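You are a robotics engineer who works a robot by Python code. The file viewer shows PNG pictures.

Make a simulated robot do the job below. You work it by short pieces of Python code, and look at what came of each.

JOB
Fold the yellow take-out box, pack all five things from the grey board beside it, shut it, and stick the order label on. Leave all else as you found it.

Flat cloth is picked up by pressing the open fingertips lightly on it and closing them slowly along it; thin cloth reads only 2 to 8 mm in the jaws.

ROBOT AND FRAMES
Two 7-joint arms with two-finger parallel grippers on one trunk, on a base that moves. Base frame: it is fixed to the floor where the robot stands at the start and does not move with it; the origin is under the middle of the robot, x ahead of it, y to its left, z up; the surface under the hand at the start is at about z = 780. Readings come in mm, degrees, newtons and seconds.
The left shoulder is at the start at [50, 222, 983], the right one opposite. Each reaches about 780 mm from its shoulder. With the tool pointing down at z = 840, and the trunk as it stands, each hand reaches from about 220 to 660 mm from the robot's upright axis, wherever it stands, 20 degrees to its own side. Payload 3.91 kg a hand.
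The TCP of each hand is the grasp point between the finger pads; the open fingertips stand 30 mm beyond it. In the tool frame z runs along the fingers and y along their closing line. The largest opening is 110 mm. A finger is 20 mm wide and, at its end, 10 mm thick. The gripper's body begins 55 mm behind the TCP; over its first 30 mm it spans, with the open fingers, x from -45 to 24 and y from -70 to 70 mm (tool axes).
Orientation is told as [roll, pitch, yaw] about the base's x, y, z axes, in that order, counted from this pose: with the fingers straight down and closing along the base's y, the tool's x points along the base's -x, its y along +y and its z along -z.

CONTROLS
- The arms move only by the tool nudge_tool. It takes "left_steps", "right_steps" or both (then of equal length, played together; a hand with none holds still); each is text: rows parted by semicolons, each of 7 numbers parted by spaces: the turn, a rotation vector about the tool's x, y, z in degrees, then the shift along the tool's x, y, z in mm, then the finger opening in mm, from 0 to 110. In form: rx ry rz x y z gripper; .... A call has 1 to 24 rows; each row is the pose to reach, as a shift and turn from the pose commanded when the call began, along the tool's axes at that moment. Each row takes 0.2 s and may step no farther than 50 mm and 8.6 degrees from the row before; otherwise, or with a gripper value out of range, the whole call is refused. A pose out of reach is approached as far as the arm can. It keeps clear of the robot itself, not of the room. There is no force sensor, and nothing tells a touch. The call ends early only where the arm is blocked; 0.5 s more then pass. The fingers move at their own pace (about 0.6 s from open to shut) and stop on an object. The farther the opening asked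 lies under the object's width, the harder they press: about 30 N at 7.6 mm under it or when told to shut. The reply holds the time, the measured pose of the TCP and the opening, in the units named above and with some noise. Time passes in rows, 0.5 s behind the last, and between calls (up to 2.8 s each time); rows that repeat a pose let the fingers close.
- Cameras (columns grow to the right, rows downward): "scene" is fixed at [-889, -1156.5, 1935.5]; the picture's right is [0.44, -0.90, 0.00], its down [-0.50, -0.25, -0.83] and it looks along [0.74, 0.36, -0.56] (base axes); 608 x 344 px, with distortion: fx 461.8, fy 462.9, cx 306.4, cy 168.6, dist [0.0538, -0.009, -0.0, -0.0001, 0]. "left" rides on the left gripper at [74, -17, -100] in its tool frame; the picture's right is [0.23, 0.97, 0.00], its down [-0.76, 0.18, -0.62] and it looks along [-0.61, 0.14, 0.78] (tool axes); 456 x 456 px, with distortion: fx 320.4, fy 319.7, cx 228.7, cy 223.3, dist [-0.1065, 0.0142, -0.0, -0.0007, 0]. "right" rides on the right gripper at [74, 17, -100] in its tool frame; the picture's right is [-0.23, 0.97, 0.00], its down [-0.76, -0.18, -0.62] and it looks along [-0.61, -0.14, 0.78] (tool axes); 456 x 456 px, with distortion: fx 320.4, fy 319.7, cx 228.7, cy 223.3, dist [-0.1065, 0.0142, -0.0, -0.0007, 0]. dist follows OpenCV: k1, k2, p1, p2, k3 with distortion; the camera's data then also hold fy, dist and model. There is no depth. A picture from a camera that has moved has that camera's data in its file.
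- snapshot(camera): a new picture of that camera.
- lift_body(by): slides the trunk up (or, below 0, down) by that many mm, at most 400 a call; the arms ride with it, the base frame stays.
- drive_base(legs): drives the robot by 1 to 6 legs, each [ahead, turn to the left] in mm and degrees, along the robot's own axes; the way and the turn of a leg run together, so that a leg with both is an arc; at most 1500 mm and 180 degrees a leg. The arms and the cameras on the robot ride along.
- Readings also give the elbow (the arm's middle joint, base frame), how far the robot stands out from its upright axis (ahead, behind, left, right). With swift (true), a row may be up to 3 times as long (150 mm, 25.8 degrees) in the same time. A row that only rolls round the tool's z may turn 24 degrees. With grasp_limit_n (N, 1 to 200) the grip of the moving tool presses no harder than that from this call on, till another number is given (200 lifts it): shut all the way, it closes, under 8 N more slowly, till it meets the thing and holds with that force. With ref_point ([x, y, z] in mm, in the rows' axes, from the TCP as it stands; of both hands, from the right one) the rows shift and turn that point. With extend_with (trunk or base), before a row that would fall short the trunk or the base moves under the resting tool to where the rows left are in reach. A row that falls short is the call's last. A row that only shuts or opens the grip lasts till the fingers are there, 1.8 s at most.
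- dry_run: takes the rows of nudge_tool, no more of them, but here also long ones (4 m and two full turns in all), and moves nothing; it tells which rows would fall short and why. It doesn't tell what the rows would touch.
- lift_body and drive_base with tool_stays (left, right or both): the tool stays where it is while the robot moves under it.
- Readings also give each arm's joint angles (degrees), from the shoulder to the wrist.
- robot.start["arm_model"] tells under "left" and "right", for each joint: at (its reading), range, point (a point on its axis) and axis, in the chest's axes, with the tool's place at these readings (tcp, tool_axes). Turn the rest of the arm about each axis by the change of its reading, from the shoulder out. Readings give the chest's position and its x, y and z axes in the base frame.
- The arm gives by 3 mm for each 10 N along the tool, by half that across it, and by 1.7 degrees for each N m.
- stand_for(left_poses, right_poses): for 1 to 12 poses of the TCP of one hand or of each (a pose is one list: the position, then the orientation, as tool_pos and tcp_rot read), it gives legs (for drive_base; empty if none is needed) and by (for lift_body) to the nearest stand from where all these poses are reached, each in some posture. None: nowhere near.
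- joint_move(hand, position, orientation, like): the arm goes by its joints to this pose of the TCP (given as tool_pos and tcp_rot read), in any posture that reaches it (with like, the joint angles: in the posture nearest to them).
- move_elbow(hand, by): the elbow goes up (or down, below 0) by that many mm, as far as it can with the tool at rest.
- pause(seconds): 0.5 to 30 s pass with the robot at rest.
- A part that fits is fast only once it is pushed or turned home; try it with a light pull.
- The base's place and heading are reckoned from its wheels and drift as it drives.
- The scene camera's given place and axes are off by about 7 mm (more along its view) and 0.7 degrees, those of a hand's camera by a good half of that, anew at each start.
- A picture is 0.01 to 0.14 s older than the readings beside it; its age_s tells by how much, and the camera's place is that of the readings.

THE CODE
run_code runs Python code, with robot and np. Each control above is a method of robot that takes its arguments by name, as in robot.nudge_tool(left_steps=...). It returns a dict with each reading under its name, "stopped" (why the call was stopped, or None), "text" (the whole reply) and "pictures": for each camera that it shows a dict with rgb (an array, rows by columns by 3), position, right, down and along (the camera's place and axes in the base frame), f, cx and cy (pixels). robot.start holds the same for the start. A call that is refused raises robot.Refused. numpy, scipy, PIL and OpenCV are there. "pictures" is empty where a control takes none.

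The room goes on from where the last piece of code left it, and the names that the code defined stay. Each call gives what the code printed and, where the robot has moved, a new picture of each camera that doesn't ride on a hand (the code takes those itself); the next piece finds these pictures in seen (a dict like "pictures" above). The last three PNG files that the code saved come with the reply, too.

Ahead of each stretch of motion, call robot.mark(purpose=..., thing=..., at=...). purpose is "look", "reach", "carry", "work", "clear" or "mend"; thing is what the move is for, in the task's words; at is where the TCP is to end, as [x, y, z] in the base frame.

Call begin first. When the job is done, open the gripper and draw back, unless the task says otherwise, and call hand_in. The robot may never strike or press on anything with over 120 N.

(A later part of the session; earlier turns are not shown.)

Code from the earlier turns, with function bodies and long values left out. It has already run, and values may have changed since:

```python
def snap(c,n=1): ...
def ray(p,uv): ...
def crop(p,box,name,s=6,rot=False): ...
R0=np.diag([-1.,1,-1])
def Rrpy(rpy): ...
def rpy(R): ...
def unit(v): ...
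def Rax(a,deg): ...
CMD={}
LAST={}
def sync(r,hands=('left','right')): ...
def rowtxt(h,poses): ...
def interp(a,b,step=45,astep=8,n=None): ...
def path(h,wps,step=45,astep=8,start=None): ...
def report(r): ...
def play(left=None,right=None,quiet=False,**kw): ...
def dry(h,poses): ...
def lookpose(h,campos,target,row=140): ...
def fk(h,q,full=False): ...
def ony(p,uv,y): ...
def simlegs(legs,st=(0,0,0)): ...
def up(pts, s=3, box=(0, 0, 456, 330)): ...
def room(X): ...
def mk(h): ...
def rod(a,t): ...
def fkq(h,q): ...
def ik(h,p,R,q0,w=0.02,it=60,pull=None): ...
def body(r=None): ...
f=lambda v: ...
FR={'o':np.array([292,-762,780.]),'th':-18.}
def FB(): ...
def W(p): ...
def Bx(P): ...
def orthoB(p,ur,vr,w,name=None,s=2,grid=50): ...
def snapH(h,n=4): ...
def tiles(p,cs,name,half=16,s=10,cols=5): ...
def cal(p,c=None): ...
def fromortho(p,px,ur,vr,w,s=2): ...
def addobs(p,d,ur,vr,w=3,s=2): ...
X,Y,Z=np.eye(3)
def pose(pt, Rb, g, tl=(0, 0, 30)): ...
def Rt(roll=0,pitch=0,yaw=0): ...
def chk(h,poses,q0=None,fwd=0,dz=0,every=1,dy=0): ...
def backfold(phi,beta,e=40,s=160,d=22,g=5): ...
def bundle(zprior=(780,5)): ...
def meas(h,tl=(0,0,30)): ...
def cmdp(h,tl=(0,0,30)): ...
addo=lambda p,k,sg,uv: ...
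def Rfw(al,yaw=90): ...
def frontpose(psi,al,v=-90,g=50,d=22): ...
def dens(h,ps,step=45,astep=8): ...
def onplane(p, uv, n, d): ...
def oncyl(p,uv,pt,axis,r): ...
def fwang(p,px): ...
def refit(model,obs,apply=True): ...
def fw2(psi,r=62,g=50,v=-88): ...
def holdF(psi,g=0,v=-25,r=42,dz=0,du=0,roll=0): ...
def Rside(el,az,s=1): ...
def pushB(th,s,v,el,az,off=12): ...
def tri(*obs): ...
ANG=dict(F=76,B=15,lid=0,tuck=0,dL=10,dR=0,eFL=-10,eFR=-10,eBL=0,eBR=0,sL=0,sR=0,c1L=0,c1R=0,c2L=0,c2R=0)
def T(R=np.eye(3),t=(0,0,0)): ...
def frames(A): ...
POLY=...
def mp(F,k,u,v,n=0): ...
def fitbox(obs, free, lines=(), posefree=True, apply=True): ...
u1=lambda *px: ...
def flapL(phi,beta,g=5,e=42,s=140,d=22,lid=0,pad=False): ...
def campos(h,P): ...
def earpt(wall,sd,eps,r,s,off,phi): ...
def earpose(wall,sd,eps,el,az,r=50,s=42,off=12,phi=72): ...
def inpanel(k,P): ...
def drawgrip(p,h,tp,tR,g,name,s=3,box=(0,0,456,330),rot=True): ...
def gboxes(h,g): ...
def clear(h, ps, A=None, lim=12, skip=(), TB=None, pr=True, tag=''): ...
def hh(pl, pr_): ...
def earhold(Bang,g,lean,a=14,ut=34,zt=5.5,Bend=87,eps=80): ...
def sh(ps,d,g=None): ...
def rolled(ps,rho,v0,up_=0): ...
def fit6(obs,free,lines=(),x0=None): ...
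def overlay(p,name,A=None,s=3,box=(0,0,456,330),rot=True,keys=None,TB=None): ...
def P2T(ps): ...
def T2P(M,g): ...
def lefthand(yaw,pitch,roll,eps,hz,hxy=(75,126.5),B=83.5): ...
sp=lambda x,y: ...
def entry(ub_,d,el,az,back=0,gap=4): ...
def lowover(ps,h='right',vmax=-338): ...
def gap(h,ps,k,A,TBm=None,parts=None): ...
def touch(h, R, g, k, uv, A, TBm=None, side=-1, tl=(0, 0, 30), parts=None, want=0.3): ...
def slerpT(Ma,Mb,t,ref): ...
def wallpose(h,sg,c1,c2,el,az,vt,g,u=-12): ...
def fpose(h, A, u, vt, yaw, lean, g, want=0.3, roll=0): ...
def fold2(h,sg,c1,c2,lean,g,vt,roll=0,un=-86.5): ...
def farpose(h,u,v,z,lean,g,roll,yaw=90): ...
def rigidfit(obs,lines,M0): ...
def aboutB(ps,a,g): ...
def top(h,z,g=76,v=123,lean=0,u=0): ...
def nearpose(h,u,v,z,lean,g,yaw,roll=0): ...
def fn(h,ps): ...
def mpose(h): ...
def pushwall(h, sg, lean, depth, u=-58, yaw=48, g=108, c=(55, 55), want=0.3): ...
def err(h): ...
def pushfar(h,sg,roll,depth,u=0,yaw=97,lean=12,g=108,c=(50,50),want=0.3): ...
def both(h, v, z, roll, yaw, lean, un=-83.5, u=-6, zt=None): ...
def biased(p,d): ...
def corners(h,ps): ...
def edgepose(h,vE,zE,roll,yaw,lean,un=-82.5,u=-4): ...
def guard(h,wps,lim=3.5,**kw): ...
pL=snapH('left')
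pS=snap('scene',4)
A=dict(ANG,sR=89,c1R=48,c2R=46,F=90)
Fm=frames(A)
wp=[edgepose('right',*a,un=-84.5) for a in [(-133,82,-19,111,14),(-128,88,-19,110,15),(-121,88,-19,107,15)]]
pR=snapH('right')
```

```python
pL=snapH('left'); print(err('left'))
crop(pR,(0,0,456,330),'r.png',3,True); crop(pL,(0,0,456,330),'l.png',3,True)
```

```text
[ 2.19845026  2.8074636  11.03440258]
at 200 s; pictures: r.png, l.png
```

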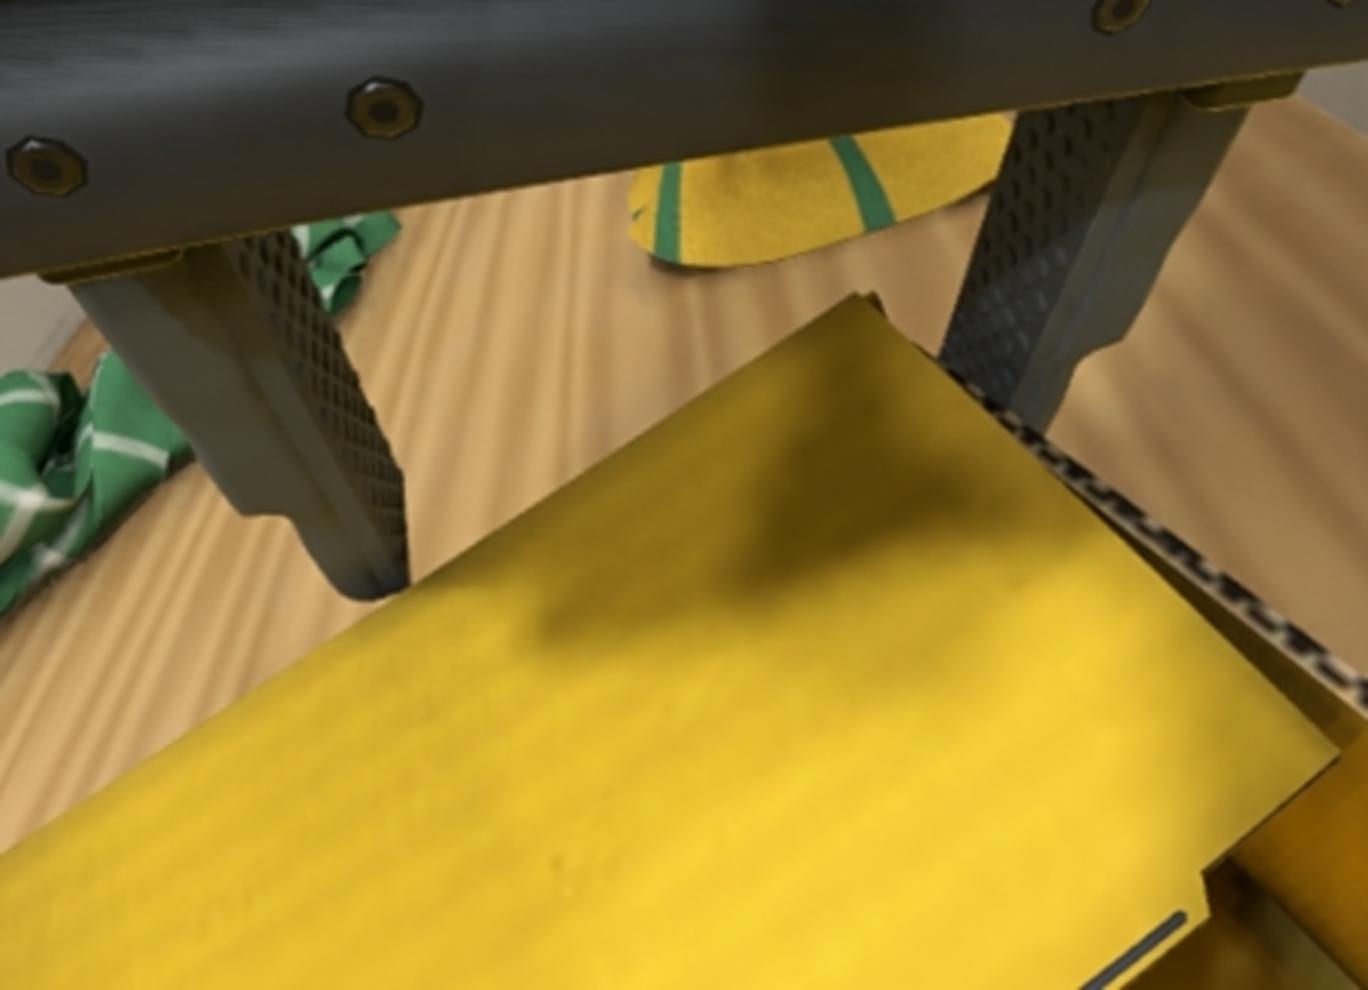

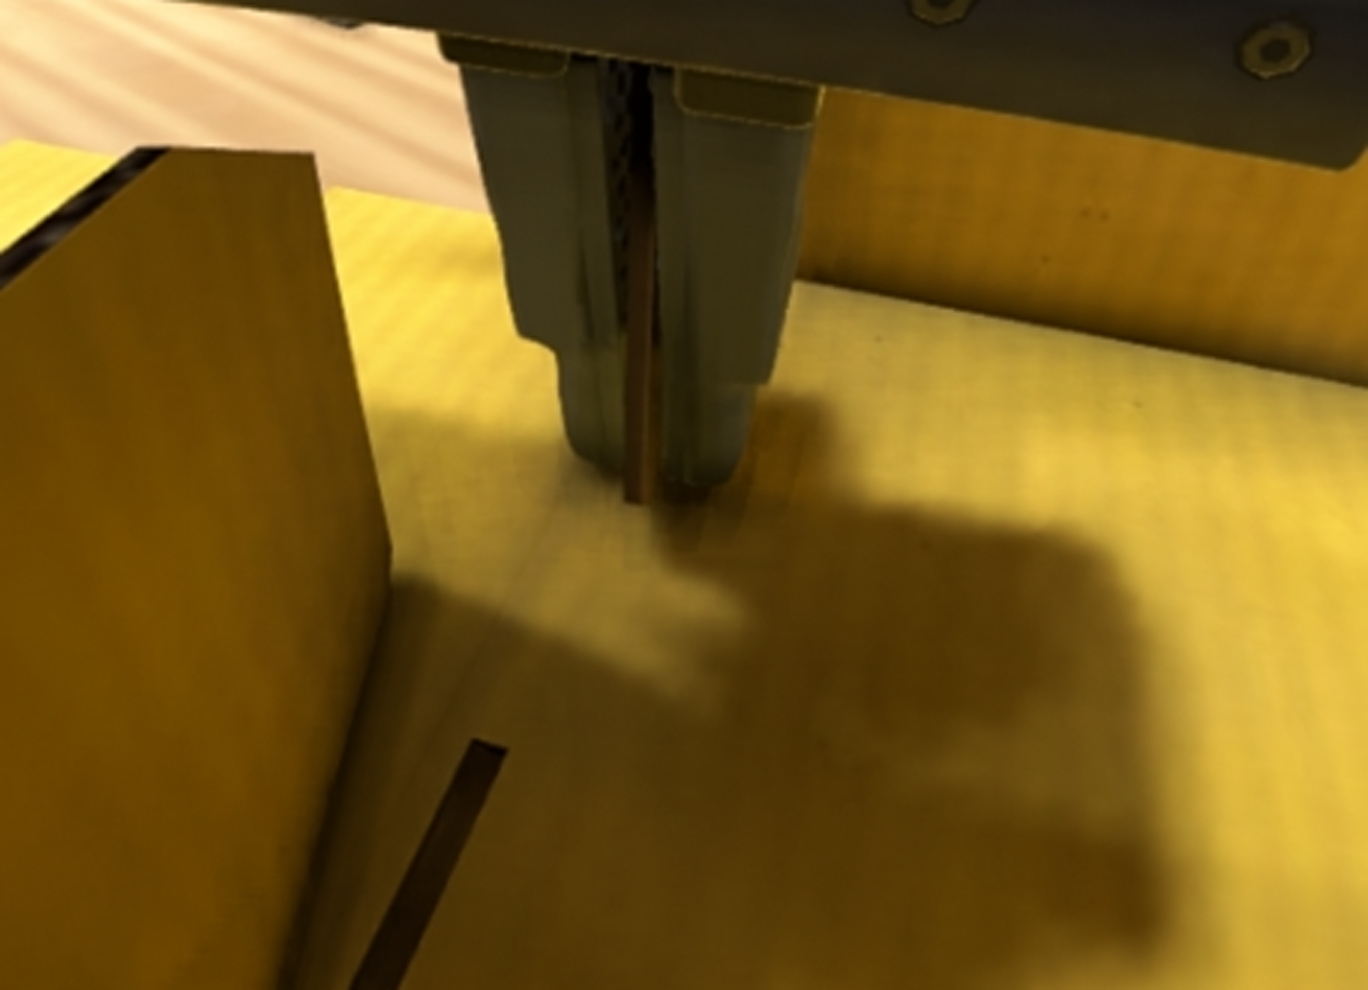

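```python
ANG.update(F=89,sR=89,c1R=48,c2R=55)
obs=[(pR,u1(857,293),'c2R',(-78,-219.5,-1.5)),(pR,u1(875,292),'sR',(-82,-211,-1.5)),(pR,u1(1338,757),'c2R',(-75.2,-298,-1.5))]
lines=[(pR,u1(1000,410),'F',(-162.5,-127,0),(-162.5,-11,0)),(pR,u1(1350,692),'F',(-162.5,-127,0),(-162.5,-11,0)),
 (pR,u1(410,588),'c2R',(-78,-219.5,-1.5),(78,-219.5,-1.5)),(pR,u1(0,853),'c2R',(-78,-219.5,-1.5),(78,-219.5,-1.5)),
 (pR,u1(1205,872),'c2R',(-78,-298,-1.5),(78,-298,-1.5))]
fitbox(obs,['F','sR','c1R','c2R'],lines,posefree=False,apply=False)
fitbox(obs,['F','sR','c1R','c2R'],lines,posefree=True,apply=False)
c=cal(pR)
# ridge ray vs. finger
for px in ((410,588),(0,853),(857,293)):
    d=ray(c,u1(*px))[0]; o=c['position']; 
    print(px,[Bx(o+d*((780+z-o[2])/d[2])).round(1) for z in (86,89,92)])
```

```text
shift [-0.  0. -0.] sd [0. 0. 0.] {'F': (88.1, 0.6), 'sR': (93.6, 1.0), 'c1R': (14.0, 10.0), 'c2R': (78.0, 9.7)} max res 5.2
shift [-1.6 -3.  -2.1] sd [ 3.6 83.1  0.8] {'F': (91.1, 0.9), 'sR': (90.7, 57.9), 'c1R': (43.0, 67.2), 'c2R': (55.8, 13.7)} max res 0.8
(410, 588) [array([  -6.3, -132. ,   86. ]), array([  -7.5, -128. ,   89. ]), array([  -8.8, -124. ,   92. ])]
(0, 853) [array([  68.3, -134.4,   86. ]), array([  64.5, -130.3,   89. ]), array([  60.7, -126.3,   92. ])]
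(857, 293) [array([ -86.5, -129.5,   86. ]), array([ -85. , -125.6,   89. ]), array([ -83.4, -121.7,   92. ])]
at 200 s; pictures: none, as the robot has not moved
```

```python
ps=[edgepose('right',*a,un=-84.5) for a in [(-122.5,91.7,-19,107,15),(-120.5,91,-19,106,15),(-118,88.5,-19,105,15)]]
r=play(right=ps,quiet=True); print(err('right').round(1),fn('right',mpose('right')),corners('right',mpose('right')).round(1)[2])
pR=snapH('right'); crop(pR,(0,0,456,330),'r.png',3,True)
```

```text
[-3.6  0.9  0.1] far [  -7. -127.   93.] near [ -91. -113.   64.] [  -9.6 -117.    88.5]
at 201 s; pictures: scene, r.png
```

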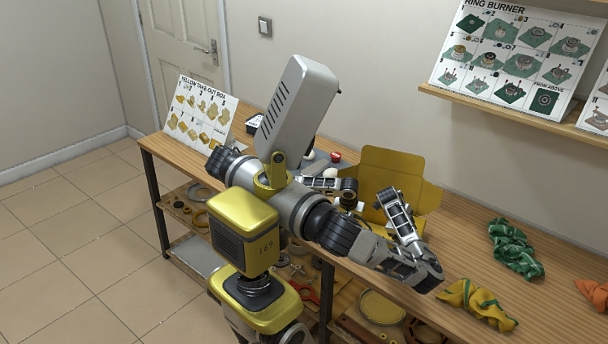

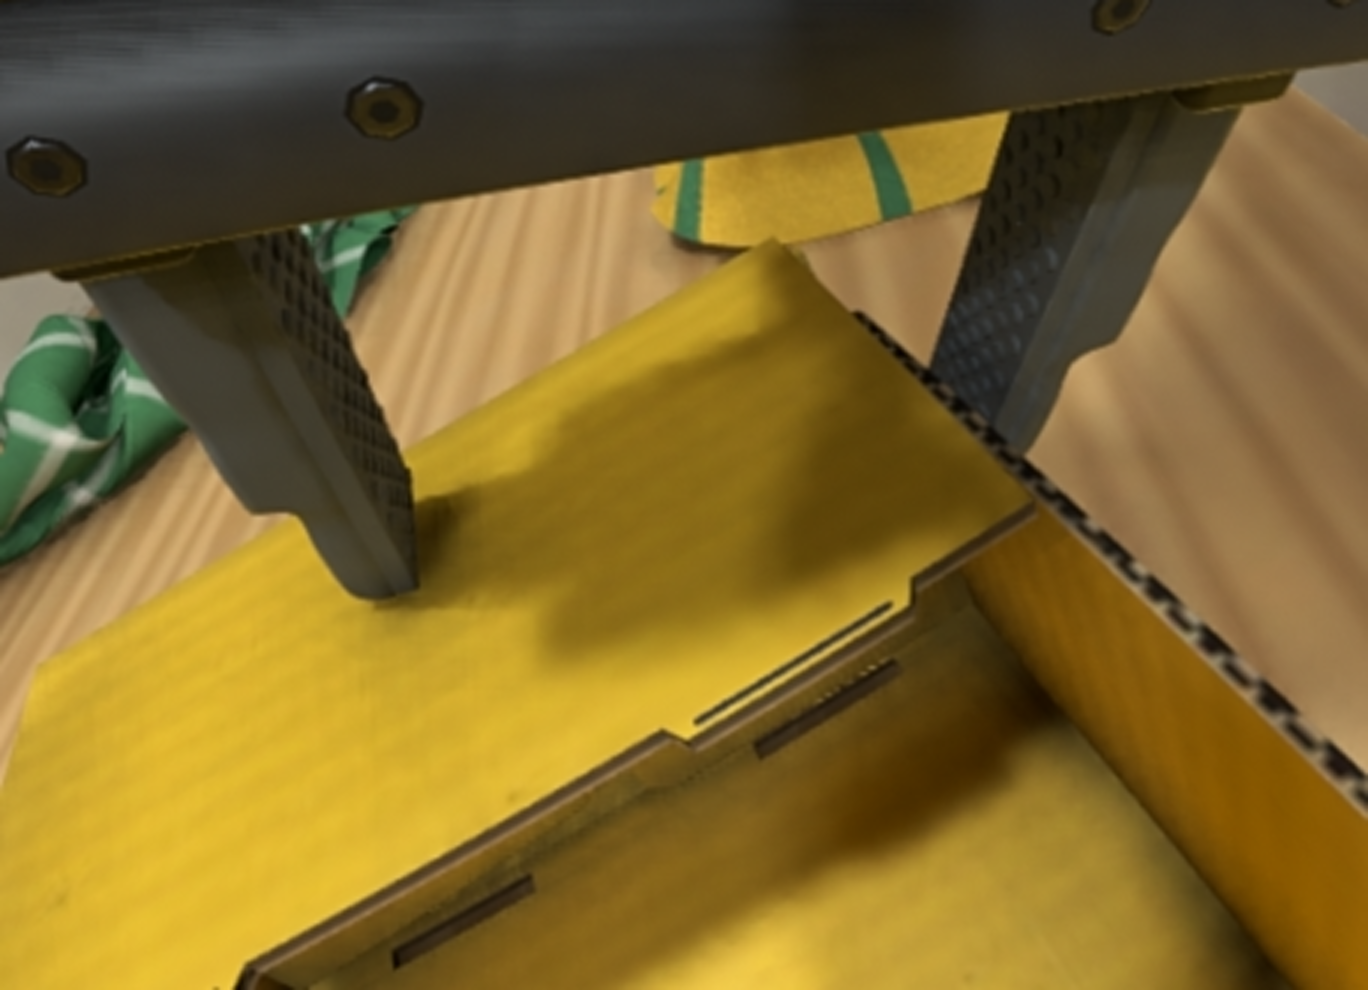

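```python
ANG.update(F=90,sR=70,c1R=50,c2R=55)
obs=[(pR,u1(773,240),'c2R',(-78,-219.5,-1.5)),(pR,u1(37,665),'c2R',(78,-219.5,-1.5)),(pR,u1(1033,503),'c2R',(-75.2,-298,-1.5)),(pR,u1(857,316),'F',(-162.5,-127,0)),
 (pR,u1(912,578),'c2R',(-58.5,-298,-1.5)),(pR,u1(665,731),'c2R',(-27.5,-298,-1.5)),
 (pR,u1(898,668),'base',(-59.5,-122.5,1.5)),(pR,u1(757,749),'base',(-26.5,-122.5,1.5)),(pR,u1(533,884),'base',(26.5,-122.5,1.5)),(pR,u1(395,960),'base',(59.5,-122.5,1.5))]
lines=[(pR,u1(1000,450),'F',(-162.5,-127,0),(-162.5,-11,0)),(pR,u1(1350,785),'F',(-162.5,-127,0),(-162.5,-11,0)),
 (pR,u1(1060,715),'F',(-83,-127,1.5),(-83,0,1.5)),(pR,u1(1290,988),'F',(-83,-127,1.5),(-83,0,1.5))]
fitbox(obs[:4]+obs[4:6],['F','sR','c1R','c2R'],lines,posefree=True,apply=False)
fitbox(obs,['F','sR','c1R','c2R'],lines,posefree=True,apply=False)
overlay(pR,'o.png',ANG,box=(0,0,456,456),s=2)
```

```text
shift [-1.5 -2.  -1.9] sd [0.8 1.7 0.4] {'F': (91.7, 0.5), 'sR': (67.4, 1.4), 'c1R': (64.9, 7.2), 'c2R': (47.1, 7.8)} max res 0.9
shift [-1.7 -1.8 -1.9] sd [0.7 0.6 0.3] {'F': (91.8, 0.5), 'sR': (67.3, 1.1), 'c1R': (64.3, 6.3), 'c2R': (47.8, 6.4)} max res 1.1
at 201 s; pictures: o.png
```

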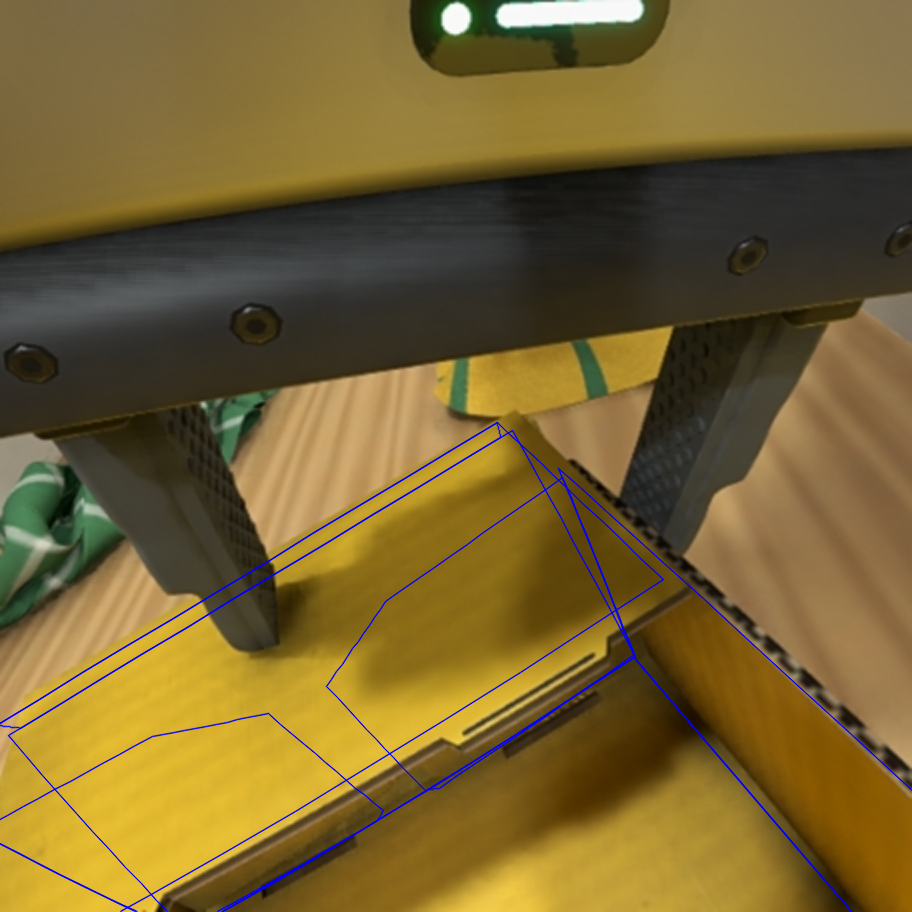

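```python
fitbox(obs,['F','sR','c1R','c2R'],lines,posefree=True,apply=True)
C=corners('right',mpose('right')); print(C.round(1))
Fm=frames(ANG); q=np.linalg.inv(Fm['c2R'])@np.r_[C[2],1]; print('in panel',q.round(1))
def cpt(sg,tot,vf,n=-1.5,u=-8):
    A=dict(ANG,sR=sg,c1R=tot/2+5,c2R=tot/2-5); Fm=frames(A)
    # underside height over the ear root
    a,b=mp(Fm,'c2R',0,-219.5,1.5),mp(Fm,'c2R',0,-298,1.5); t=(-123.5-a[1])/(b[1]-a[1]); 
    return mp(Fm,'c2R',u,vf,n),(a+t*(b-a))[2]
for sg,tot in ((67.3,112),(72,113),(77,116),(82,121),(87,129),(89,140),(90,152),(90,165),(90,175)):
    p,zu=cpt(sg,tot,q[1],q[2]); print(sg,tot,p.round(1),round(zu,1))
```

```text
shift [-1.7 -1.8 -1.9] sd [0.7 0.6 0.3] {'F': (91.8, 0.5), 'sR': (67.3, 1.1), 'c1R': (64.3, 6.3), 'c2R': (47.8, 6.4)} max res 1.1
[[  -8.5 -133.9   94.8]
 [   0.9 -135.    98. ]
 [  -4.  -115.4   88.5]
 [   5.4 -116.6   91.7]]
in panel [  -4.  -258.5   -3.7    1. ]
67.3 112 [  -8.  -115.8   88.9] 83.6
72 113 [  -8.  -108.6   86.9] 83.0
77 116 [  -8.  -101.3   82.7] 82.5
82 121 [ -8.  -95.   76.4] 82.9
87 129 [ -8.  -90.8  67.9] 85.2
89 140 [ -8.  -92.9  59.8] 87.1
90 152 [ -8.  -98.   53.1] 90.0
90 165 [  -8.  -105.8   48.2] 94.0
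90 175 [  -8.  -112.4   45.6] 112.5
at 201 s; pictures: none, as the robot has not moved
```

```python
wp=[edgepose('right',*a,un=-83) for a in [(-108,86.5,-19,101,14),(-100.5,82.5,-20,98,13),(-93.5,77,-21,95,12)]]
for w in wp: print(fn('right',w),round(w[2],1))
print(hh(mpose('left'),wp[-1]))
guard('right',wp,lim=4.5)
print(corners('right',mpose('right')).round(1))
pR=snapH('right'); crop(pR,(0,0,456,330),'r.png',3,True); overlay(pR,'o.png',dict(ANG,sR=83,c1R=66,c2R=56,F=90),box=(0,0,456,456),s=2)
```

```text
far [  -4. -118.   91.] near [ -85. -110.   67.] 79.9
far [  -4. -110.   87.] near [ -84. -106.   66.] 78.3
far [  -4. -103.   82.] near [ -84. -102.   63.] 77.0
(13, 'left.body2', 'right.cam')
0 [-1.9 -0.3 -0.2] far [  -5. -118.   91.] near [ -87. -110.   66.] g 80.6
1 [-0.9 -2.4  1.5] far [  -4. -113.   89.] near [ -85. -108.   67.] g 79.3
2 [-1.1 -1.   5.7] far [  -4. -104.   89.] near [ -85. -103.   68.] g 77.7
[[ -10.2 -113.3   91. ]
 [  -0.5 -113.3   93.4]
 [  -8.2  -94.7   83.8]
 [   1.5  -94.8   86.2]]
at 203 s; pictures: scene, r.png, o.png
```

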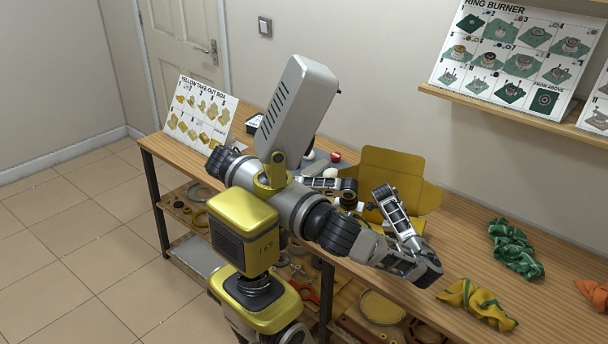

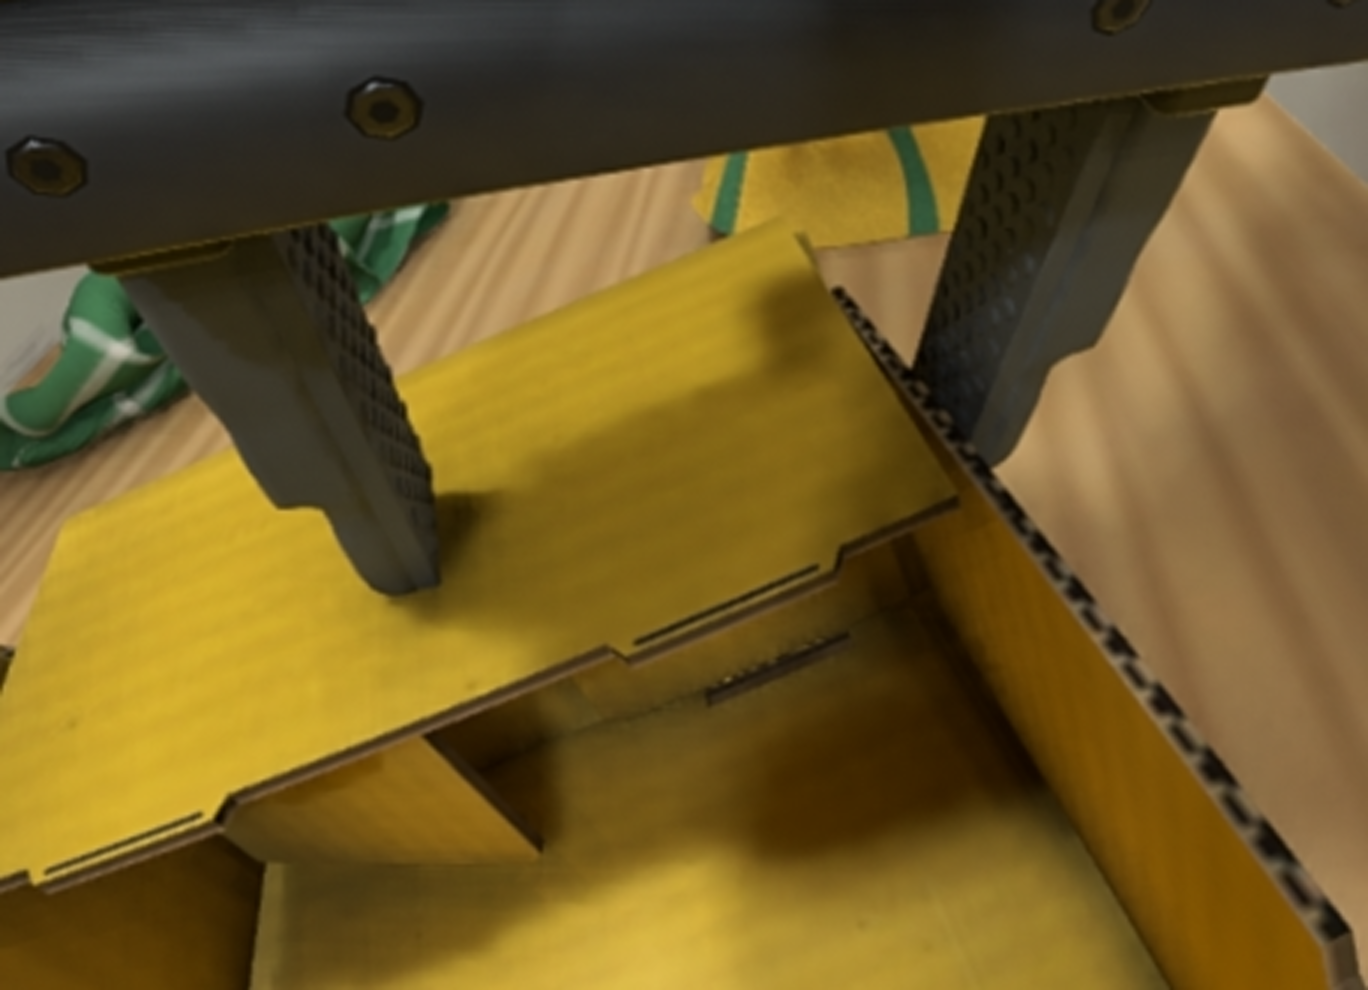

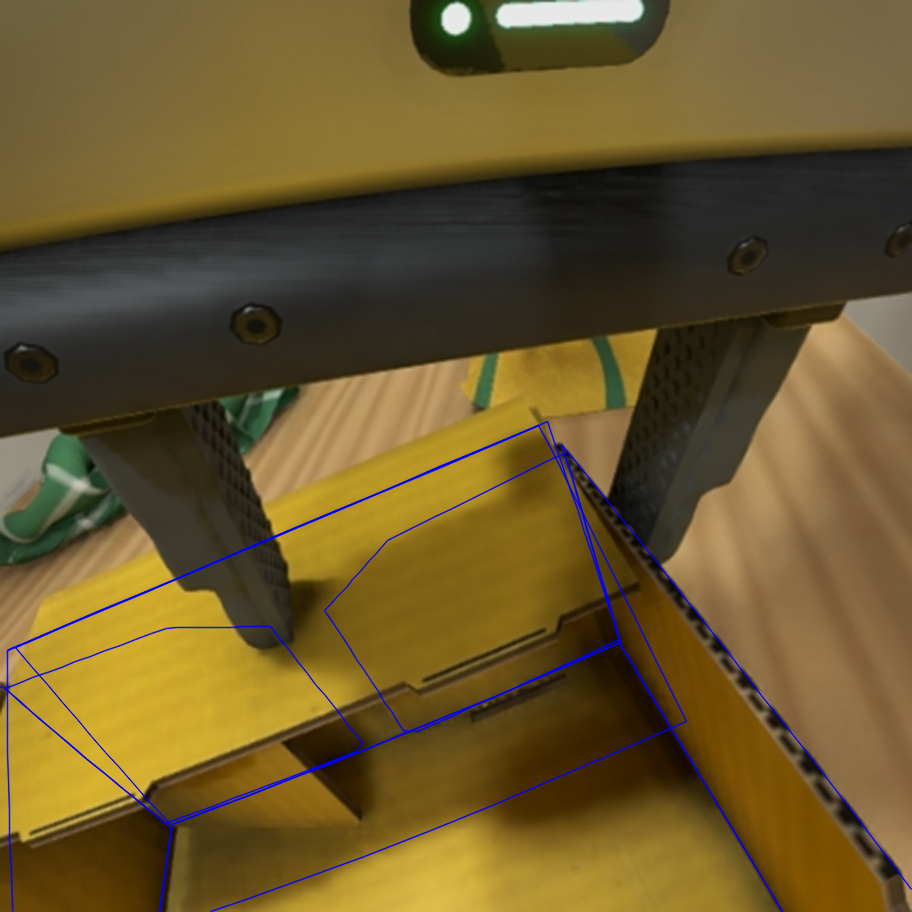

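```python
ANG.update(F=90,sR=72,c1R=62,c2R=52,eBR=115)
obs=[(pR,u1(783,218),'c2R',(-78,-219.5,-1.5)),(pR,u1(66,520),'c2R',(78,-219.5,-1.5)),(pR,u1(956,498),'c2R',(-75.2,-298,-1.5)),(pR,u1(838,291),'F',(-162.5,-127,0)),
 (pR,u1(840,549),'c2R',(-58.5,-298,-1.5)),(pR,u1(610,646),'c2R',(-27.5,-298,-1.5)),(pR,u1(230,797),'c2R',(27.5,-298,-1.5)),(pR,u1(27,873),'c2R',(58.5,-298,-1.5)),
 (pR,u1(848,638),'base',(-59.5,-122.5,1.5)),(pR,u1(708,698),'base',(-26.5,-122.5,1.5)),(pR,u1(540,853),'eBR',(85,-200,1.5)),(pR,u1(1335,935),'F',(-162.5,-11,0))]
lines=[(pR,u1(1000,485),'F',(-162.5,-127,0),(-162.5,-11,0)),
 (pR,u1(1040,785),'F',(-83,-127,1.5),(-83,0,1.5)),(pR,u1(1170,988),'F',(-83,-127,1.5),(-83,0,1.5)),
 (pR,u1(264,865),'B',(83,-127,1.5),(83,0,1.5)),(pR,u1(251,988),'B',(83,-127,1.5),(83,0,1.5)),
 (pR,u1(424,737),'eBR',(85,-201.5,1.5),(145,-201.5,1.5)),(pR,u1(300,862),'eBR',(85,-130,1.5),(85,-198,1.5))]
fitbox(obs,['F','sR','c1R','c2R','eBR','B'],lines,posefree=True,apply=True)
overlay(pR,'o.png',ANG,box=(0,0,456,456),s=2)
Fm=frames(ANG)
for vv in (126.5,140,160,177.8):
    e=mp(Fm,'eBR',160-(vv-126.5)*2.4/51.3,-vv); q=np.linalg.inv(Fm['c2R'])@np.r_[e,1]; print(e.round(1),q.round(1))
print(np.linalg.inv(Fm['c2R'])@np.r_[corners('right',mpose('right'))[2],1])
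```

```text
shift [-1.2 -0.7 -0.1] sd [0.6 0.6 0.3] {'F': (91.5, 0.5), 'sR': (69.0, 0.8), 'c1R': (65.6, 6.1), 'c2R': (49.7, 6.2), 'eBR': (111.1, 0.8), 'B': (87.8, 1.0)} max res 1.7
[  84.5 -126.5   79.9] [  84.5 -245.1    3.2    1. ]
[  71.9 -121.6   79.8] [  71.9 -250.     2.9    1. ]
[  53.2 -114.4   79.6] [  53.2 -257.2    2.6    1. ]
[  36.6 -108.    79.4] [  36.6 -263.6    2.3    1. ]
[  -6.85272976 -277.25179968   -3.11265149    1.        ]
at 203 s; pictures: o.png
```

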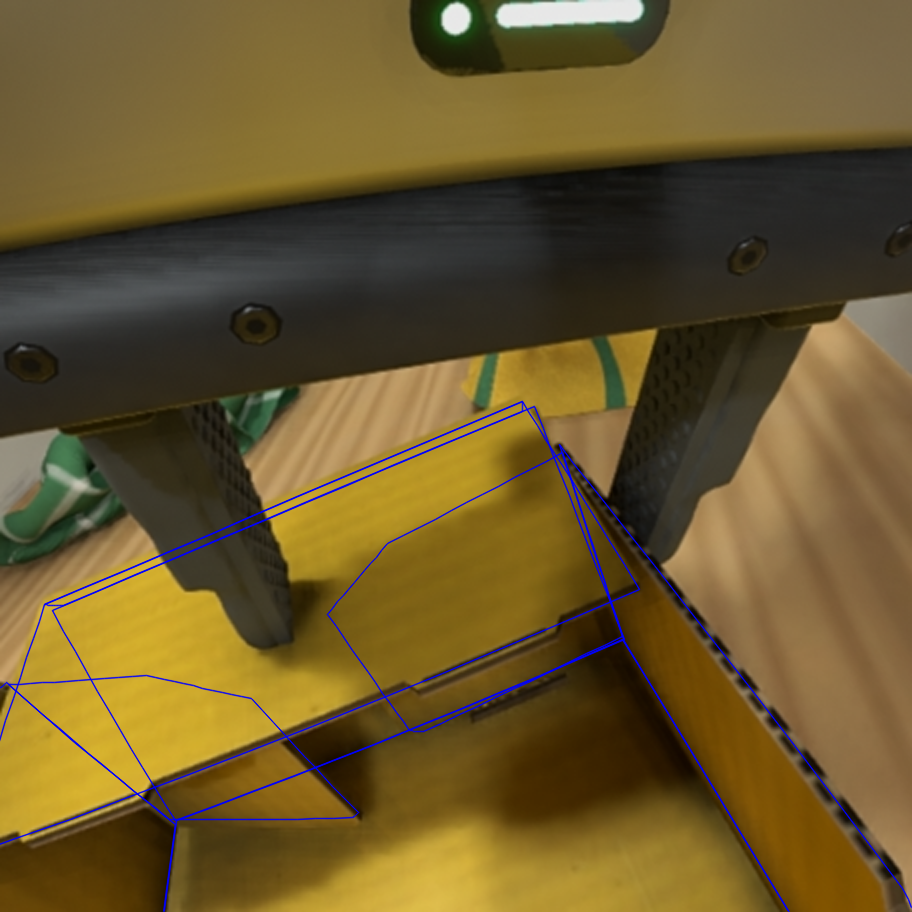

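```python
pL=snapH('left'); print(fn('left',mpose('left')),err('left'),(FB().T@mpose('left')[1]).round(2),LAST['left_opening'])
ANG.update(F=91)
overlay(pL,'o.png',ANG,box=(0,0,456,456),s=2,keys=['base','F','B','eFL','eBL','sL'])
crop(pL,(0,0,456,330),'l.png',3,True)
print(FR)
```

```text
far [ 30. 111.   6.] near [ 29. 120.   7.] [ 1.97258585  2.49047961 10.83440258] [[-0.96 -0.06  0.26]
 [-0.06  1.    0.04]
 [-0.26  0.02 -0.96]] 3.6
{'o': array([ 371.74461056, -844.38686548,  780.        ]), 'th': np.float64(3.6896459329078657)}
at 203 s; pictures: o.png, l.png
```

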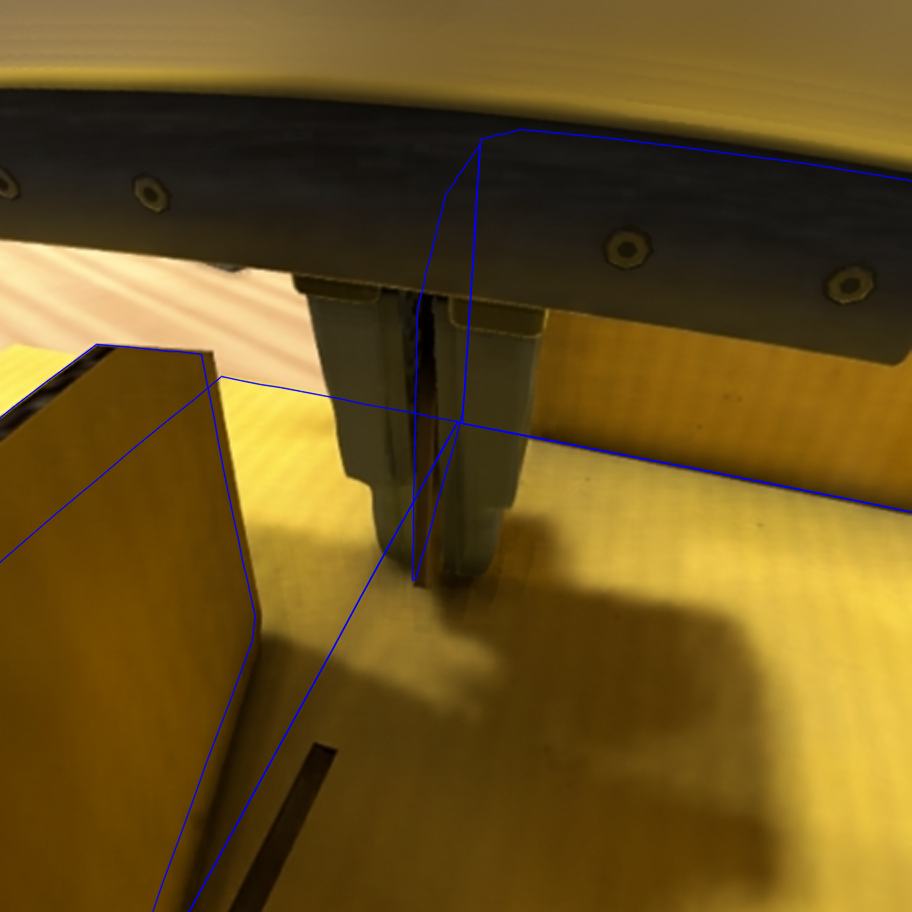

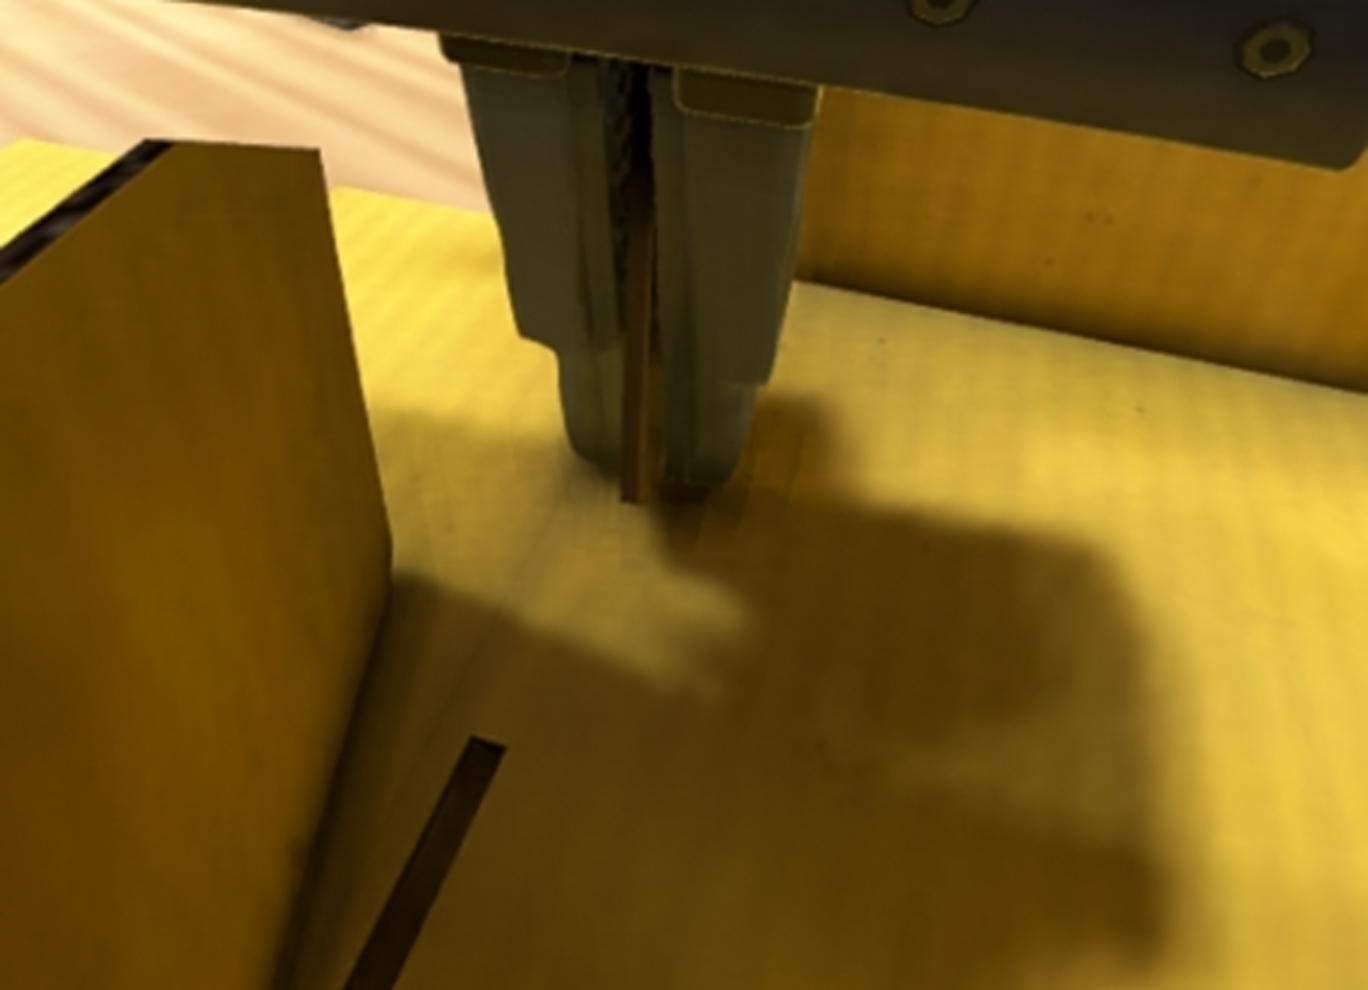

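```python
def lp(u,v,z,tilt,g): return pose((u,v,z),Rax(Y,-tilt)@R0,g)
print((FB().T@lp(0,0,0,17,0)[1]).round(2))
A=dict(ANG,F=89,eBL=84,eFL=77)
Lw=[lp(30,119,8,15,44),lp(29,129,11,16,44),lp(19,129,11,17,44),lp(10,128,8.5,17,44)]
for w in Lw: clear('left',w,A,lim=6,tag=fn('left',w)); print(hh(w,mpose('right')))
clear('left',lp(10,126.5,6.5,17,3),dict(A,eBL=90,eFL=90),lim=6)
Rr=sh(CMD['right'],(-1.6,0,0),CMD['right'][2]+3.3)
robot.mark(purpose='reach',thing='yellow take-out box: both left ears',at=list(Lw[-1][0].round()))
r=play(left=Lw,right=[Rr]*4,quiet=True); print(err('left').round(1),fn('left',mpose('left')),err('right').round(1))
pL=snapH('left'); crop(pL,(0,0,456,330),'l.png',3,True); overlay(pL,'o.png',A,box=(0,0,456,456),s=2,keys=['base','F','B','eFL','eBL','sL'])
```

```text
[[-0.96 -0.    0.29]
 [ 0.    1.   -0.  ]
 [-0.29  0.   -0.96]]
far [30. 92.  8.] near [ 30. 141.   8.] base:tip-+2 eBL:fin++5 sL:tip++2 table:tip++5,tip-+5
(23, 'left.body2', 'right.cam')
far [ 29. 102.  11.] near [ 29. 151.  11.] base:tip-+5 sL:tip++5
(32, 'right.cam', 'left.body2')
far [ 19. 102.  11.] near [ 19. 151.  11.] base:tip-+5 sL:tip++5
(30, 'left.body2', 'right.cam')
far [ 10. 101.   8.] near [ 10. 150.   8.] base:tip-+3 eFL:tip++6,fin++5,body+3 sL:tip++3 table:tip++6,tip-+6
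(30, 'right.cam', 'left.body2')
 base:tip++1,tip-+1 eBL:tip++0,fin++0,tip-+0,fin-+0 eFL:tip++0,fin++0,blk++0,tip-+0,fin-+0,blk-+0,body+1 sL:tip++1,tip-+2 table:tip++4,tip-+4
[-1.5 -0.5 -0.1] far [  8. 101.   9.] near [  9. 149.   8.] [0.8 1.7 2.8]
at 205 s; pictures: scene, l.png, o.png
```

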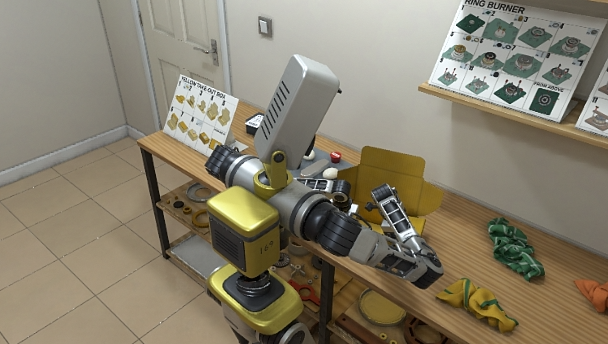

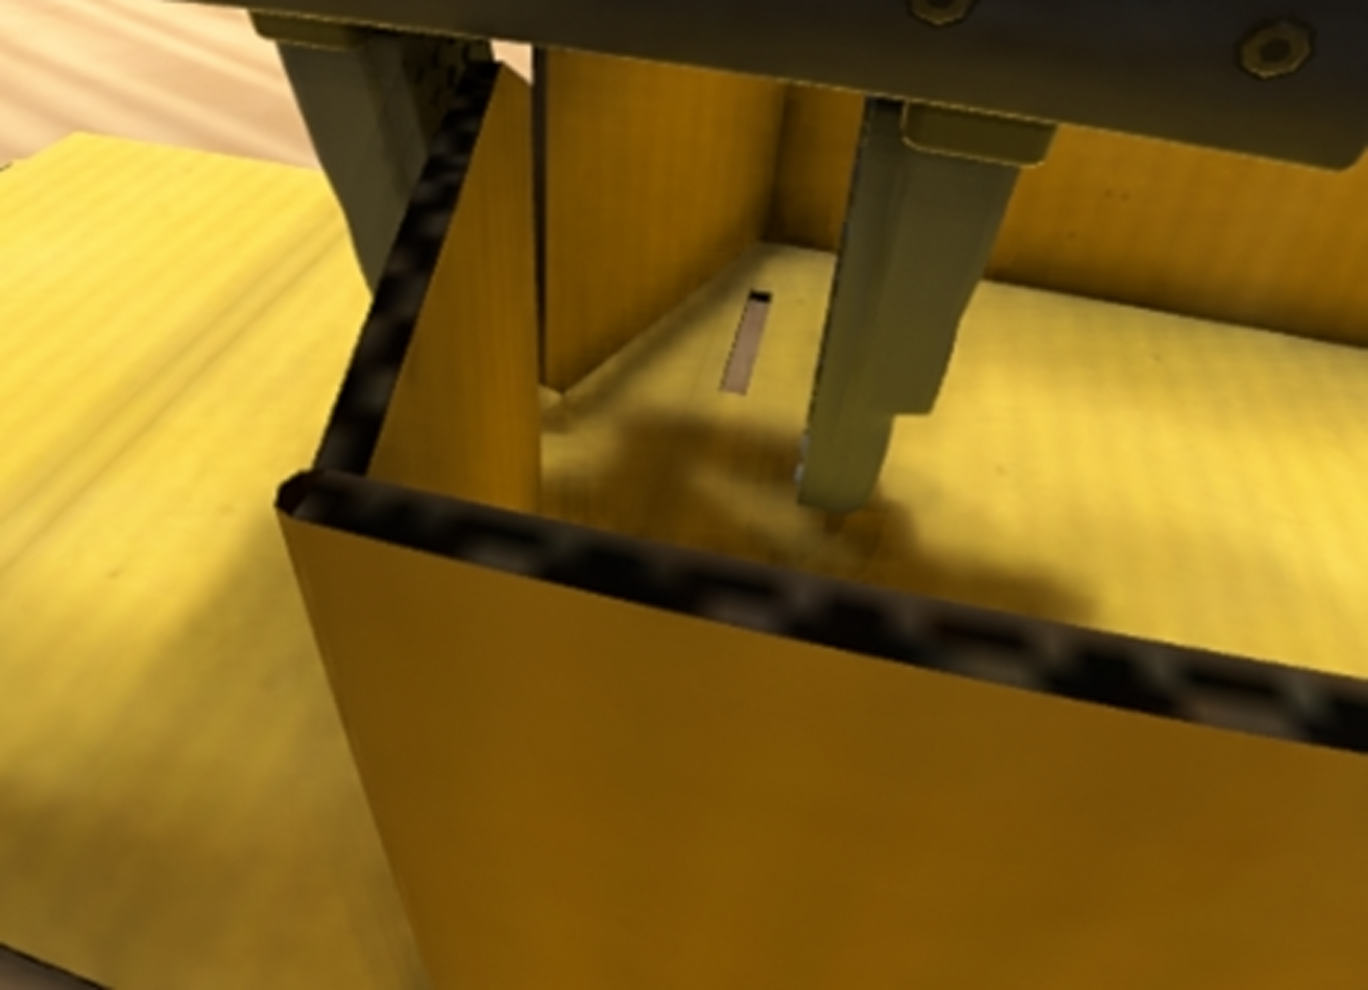

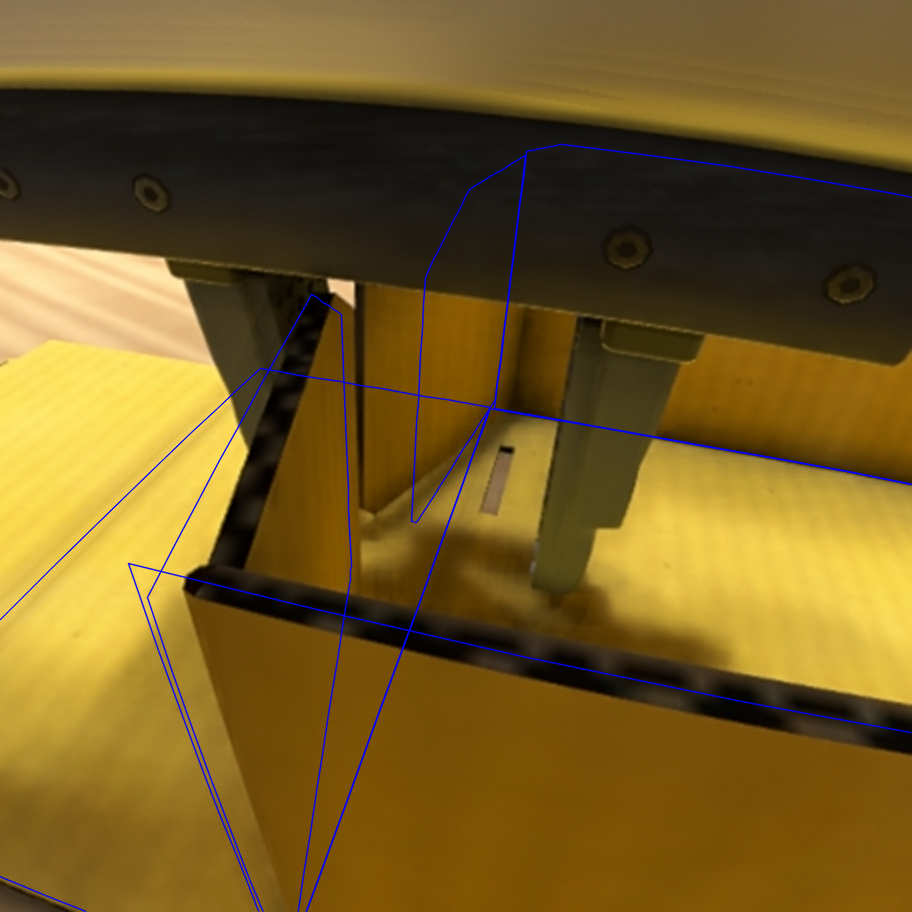

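```python
pR=snapH('right'); crop(pR,(0,0,456,330),'r.png',3,True)
ANG.update(F=89,eBL=72,eFL=75)
obsL=[(pL,u1(761,291),'base',(59.5,122.5,1.5)),(pL,u1(732,392),'base',(26.5,122.5,1.5)),(pL,u1(298,492),'F',(-162.5,126.5,0)),
 (pL,u1(499,63),'eFL',(-157.6,177.8,1.5)),(pL,u1(531,87),'eFL',(-145,201.5,1.5)),(pL,u1(564,393),'eBL',(85,198,1.5)),(pL,u1(78,132),'c2L',(75.2,298,1.5))]
linL=[(pL,u1(1000,281),'B',(83,-127,1.5),(83,0,1.5)),(pL,u1(1360,349),'B',(83,-127,1.5),(83,0,1.5)),(pL,u1(1360,715),'F',(-162.5,127,0),(-162.5,11,0)),
 (pL,u1(548,100),'eBL',(85,201.5,1.5),(145,201.5,1.5)),(pL,u1(762,241),'eBL',(85,130,1.5),(85,198,1.5)),(pL,u1(430,988),'F',(-162.5,128,-1.5),(-81.5,128,-1.5))]
TB,A=fit6(obsL[:6],['F','B','eFL','eBL'],linL)
overlay(pL,'o.png',A,box=(0,0,456,456),s=2,keys=['base','F','B','eFL','eBL','sL','c1L','c2L'],TB=TB)
overlay(pR,'o2.png',ANG,box=(0,0,456,456),s=2)
```

```text
pose [ 3.2 -3.6 -1.7 -0.5  0.9 -0.1] sd [2.2 0.9 1.5 0.5 0.4 0.6] {'F': (86.5, 1.2), 'B': (90.0, 1.3), 'eFL': (74.7, 0.9), 'eBL': (69.7, 0.8)} max res 0.7
at 205 s; pictures: r.png, o.png, o2.png
```

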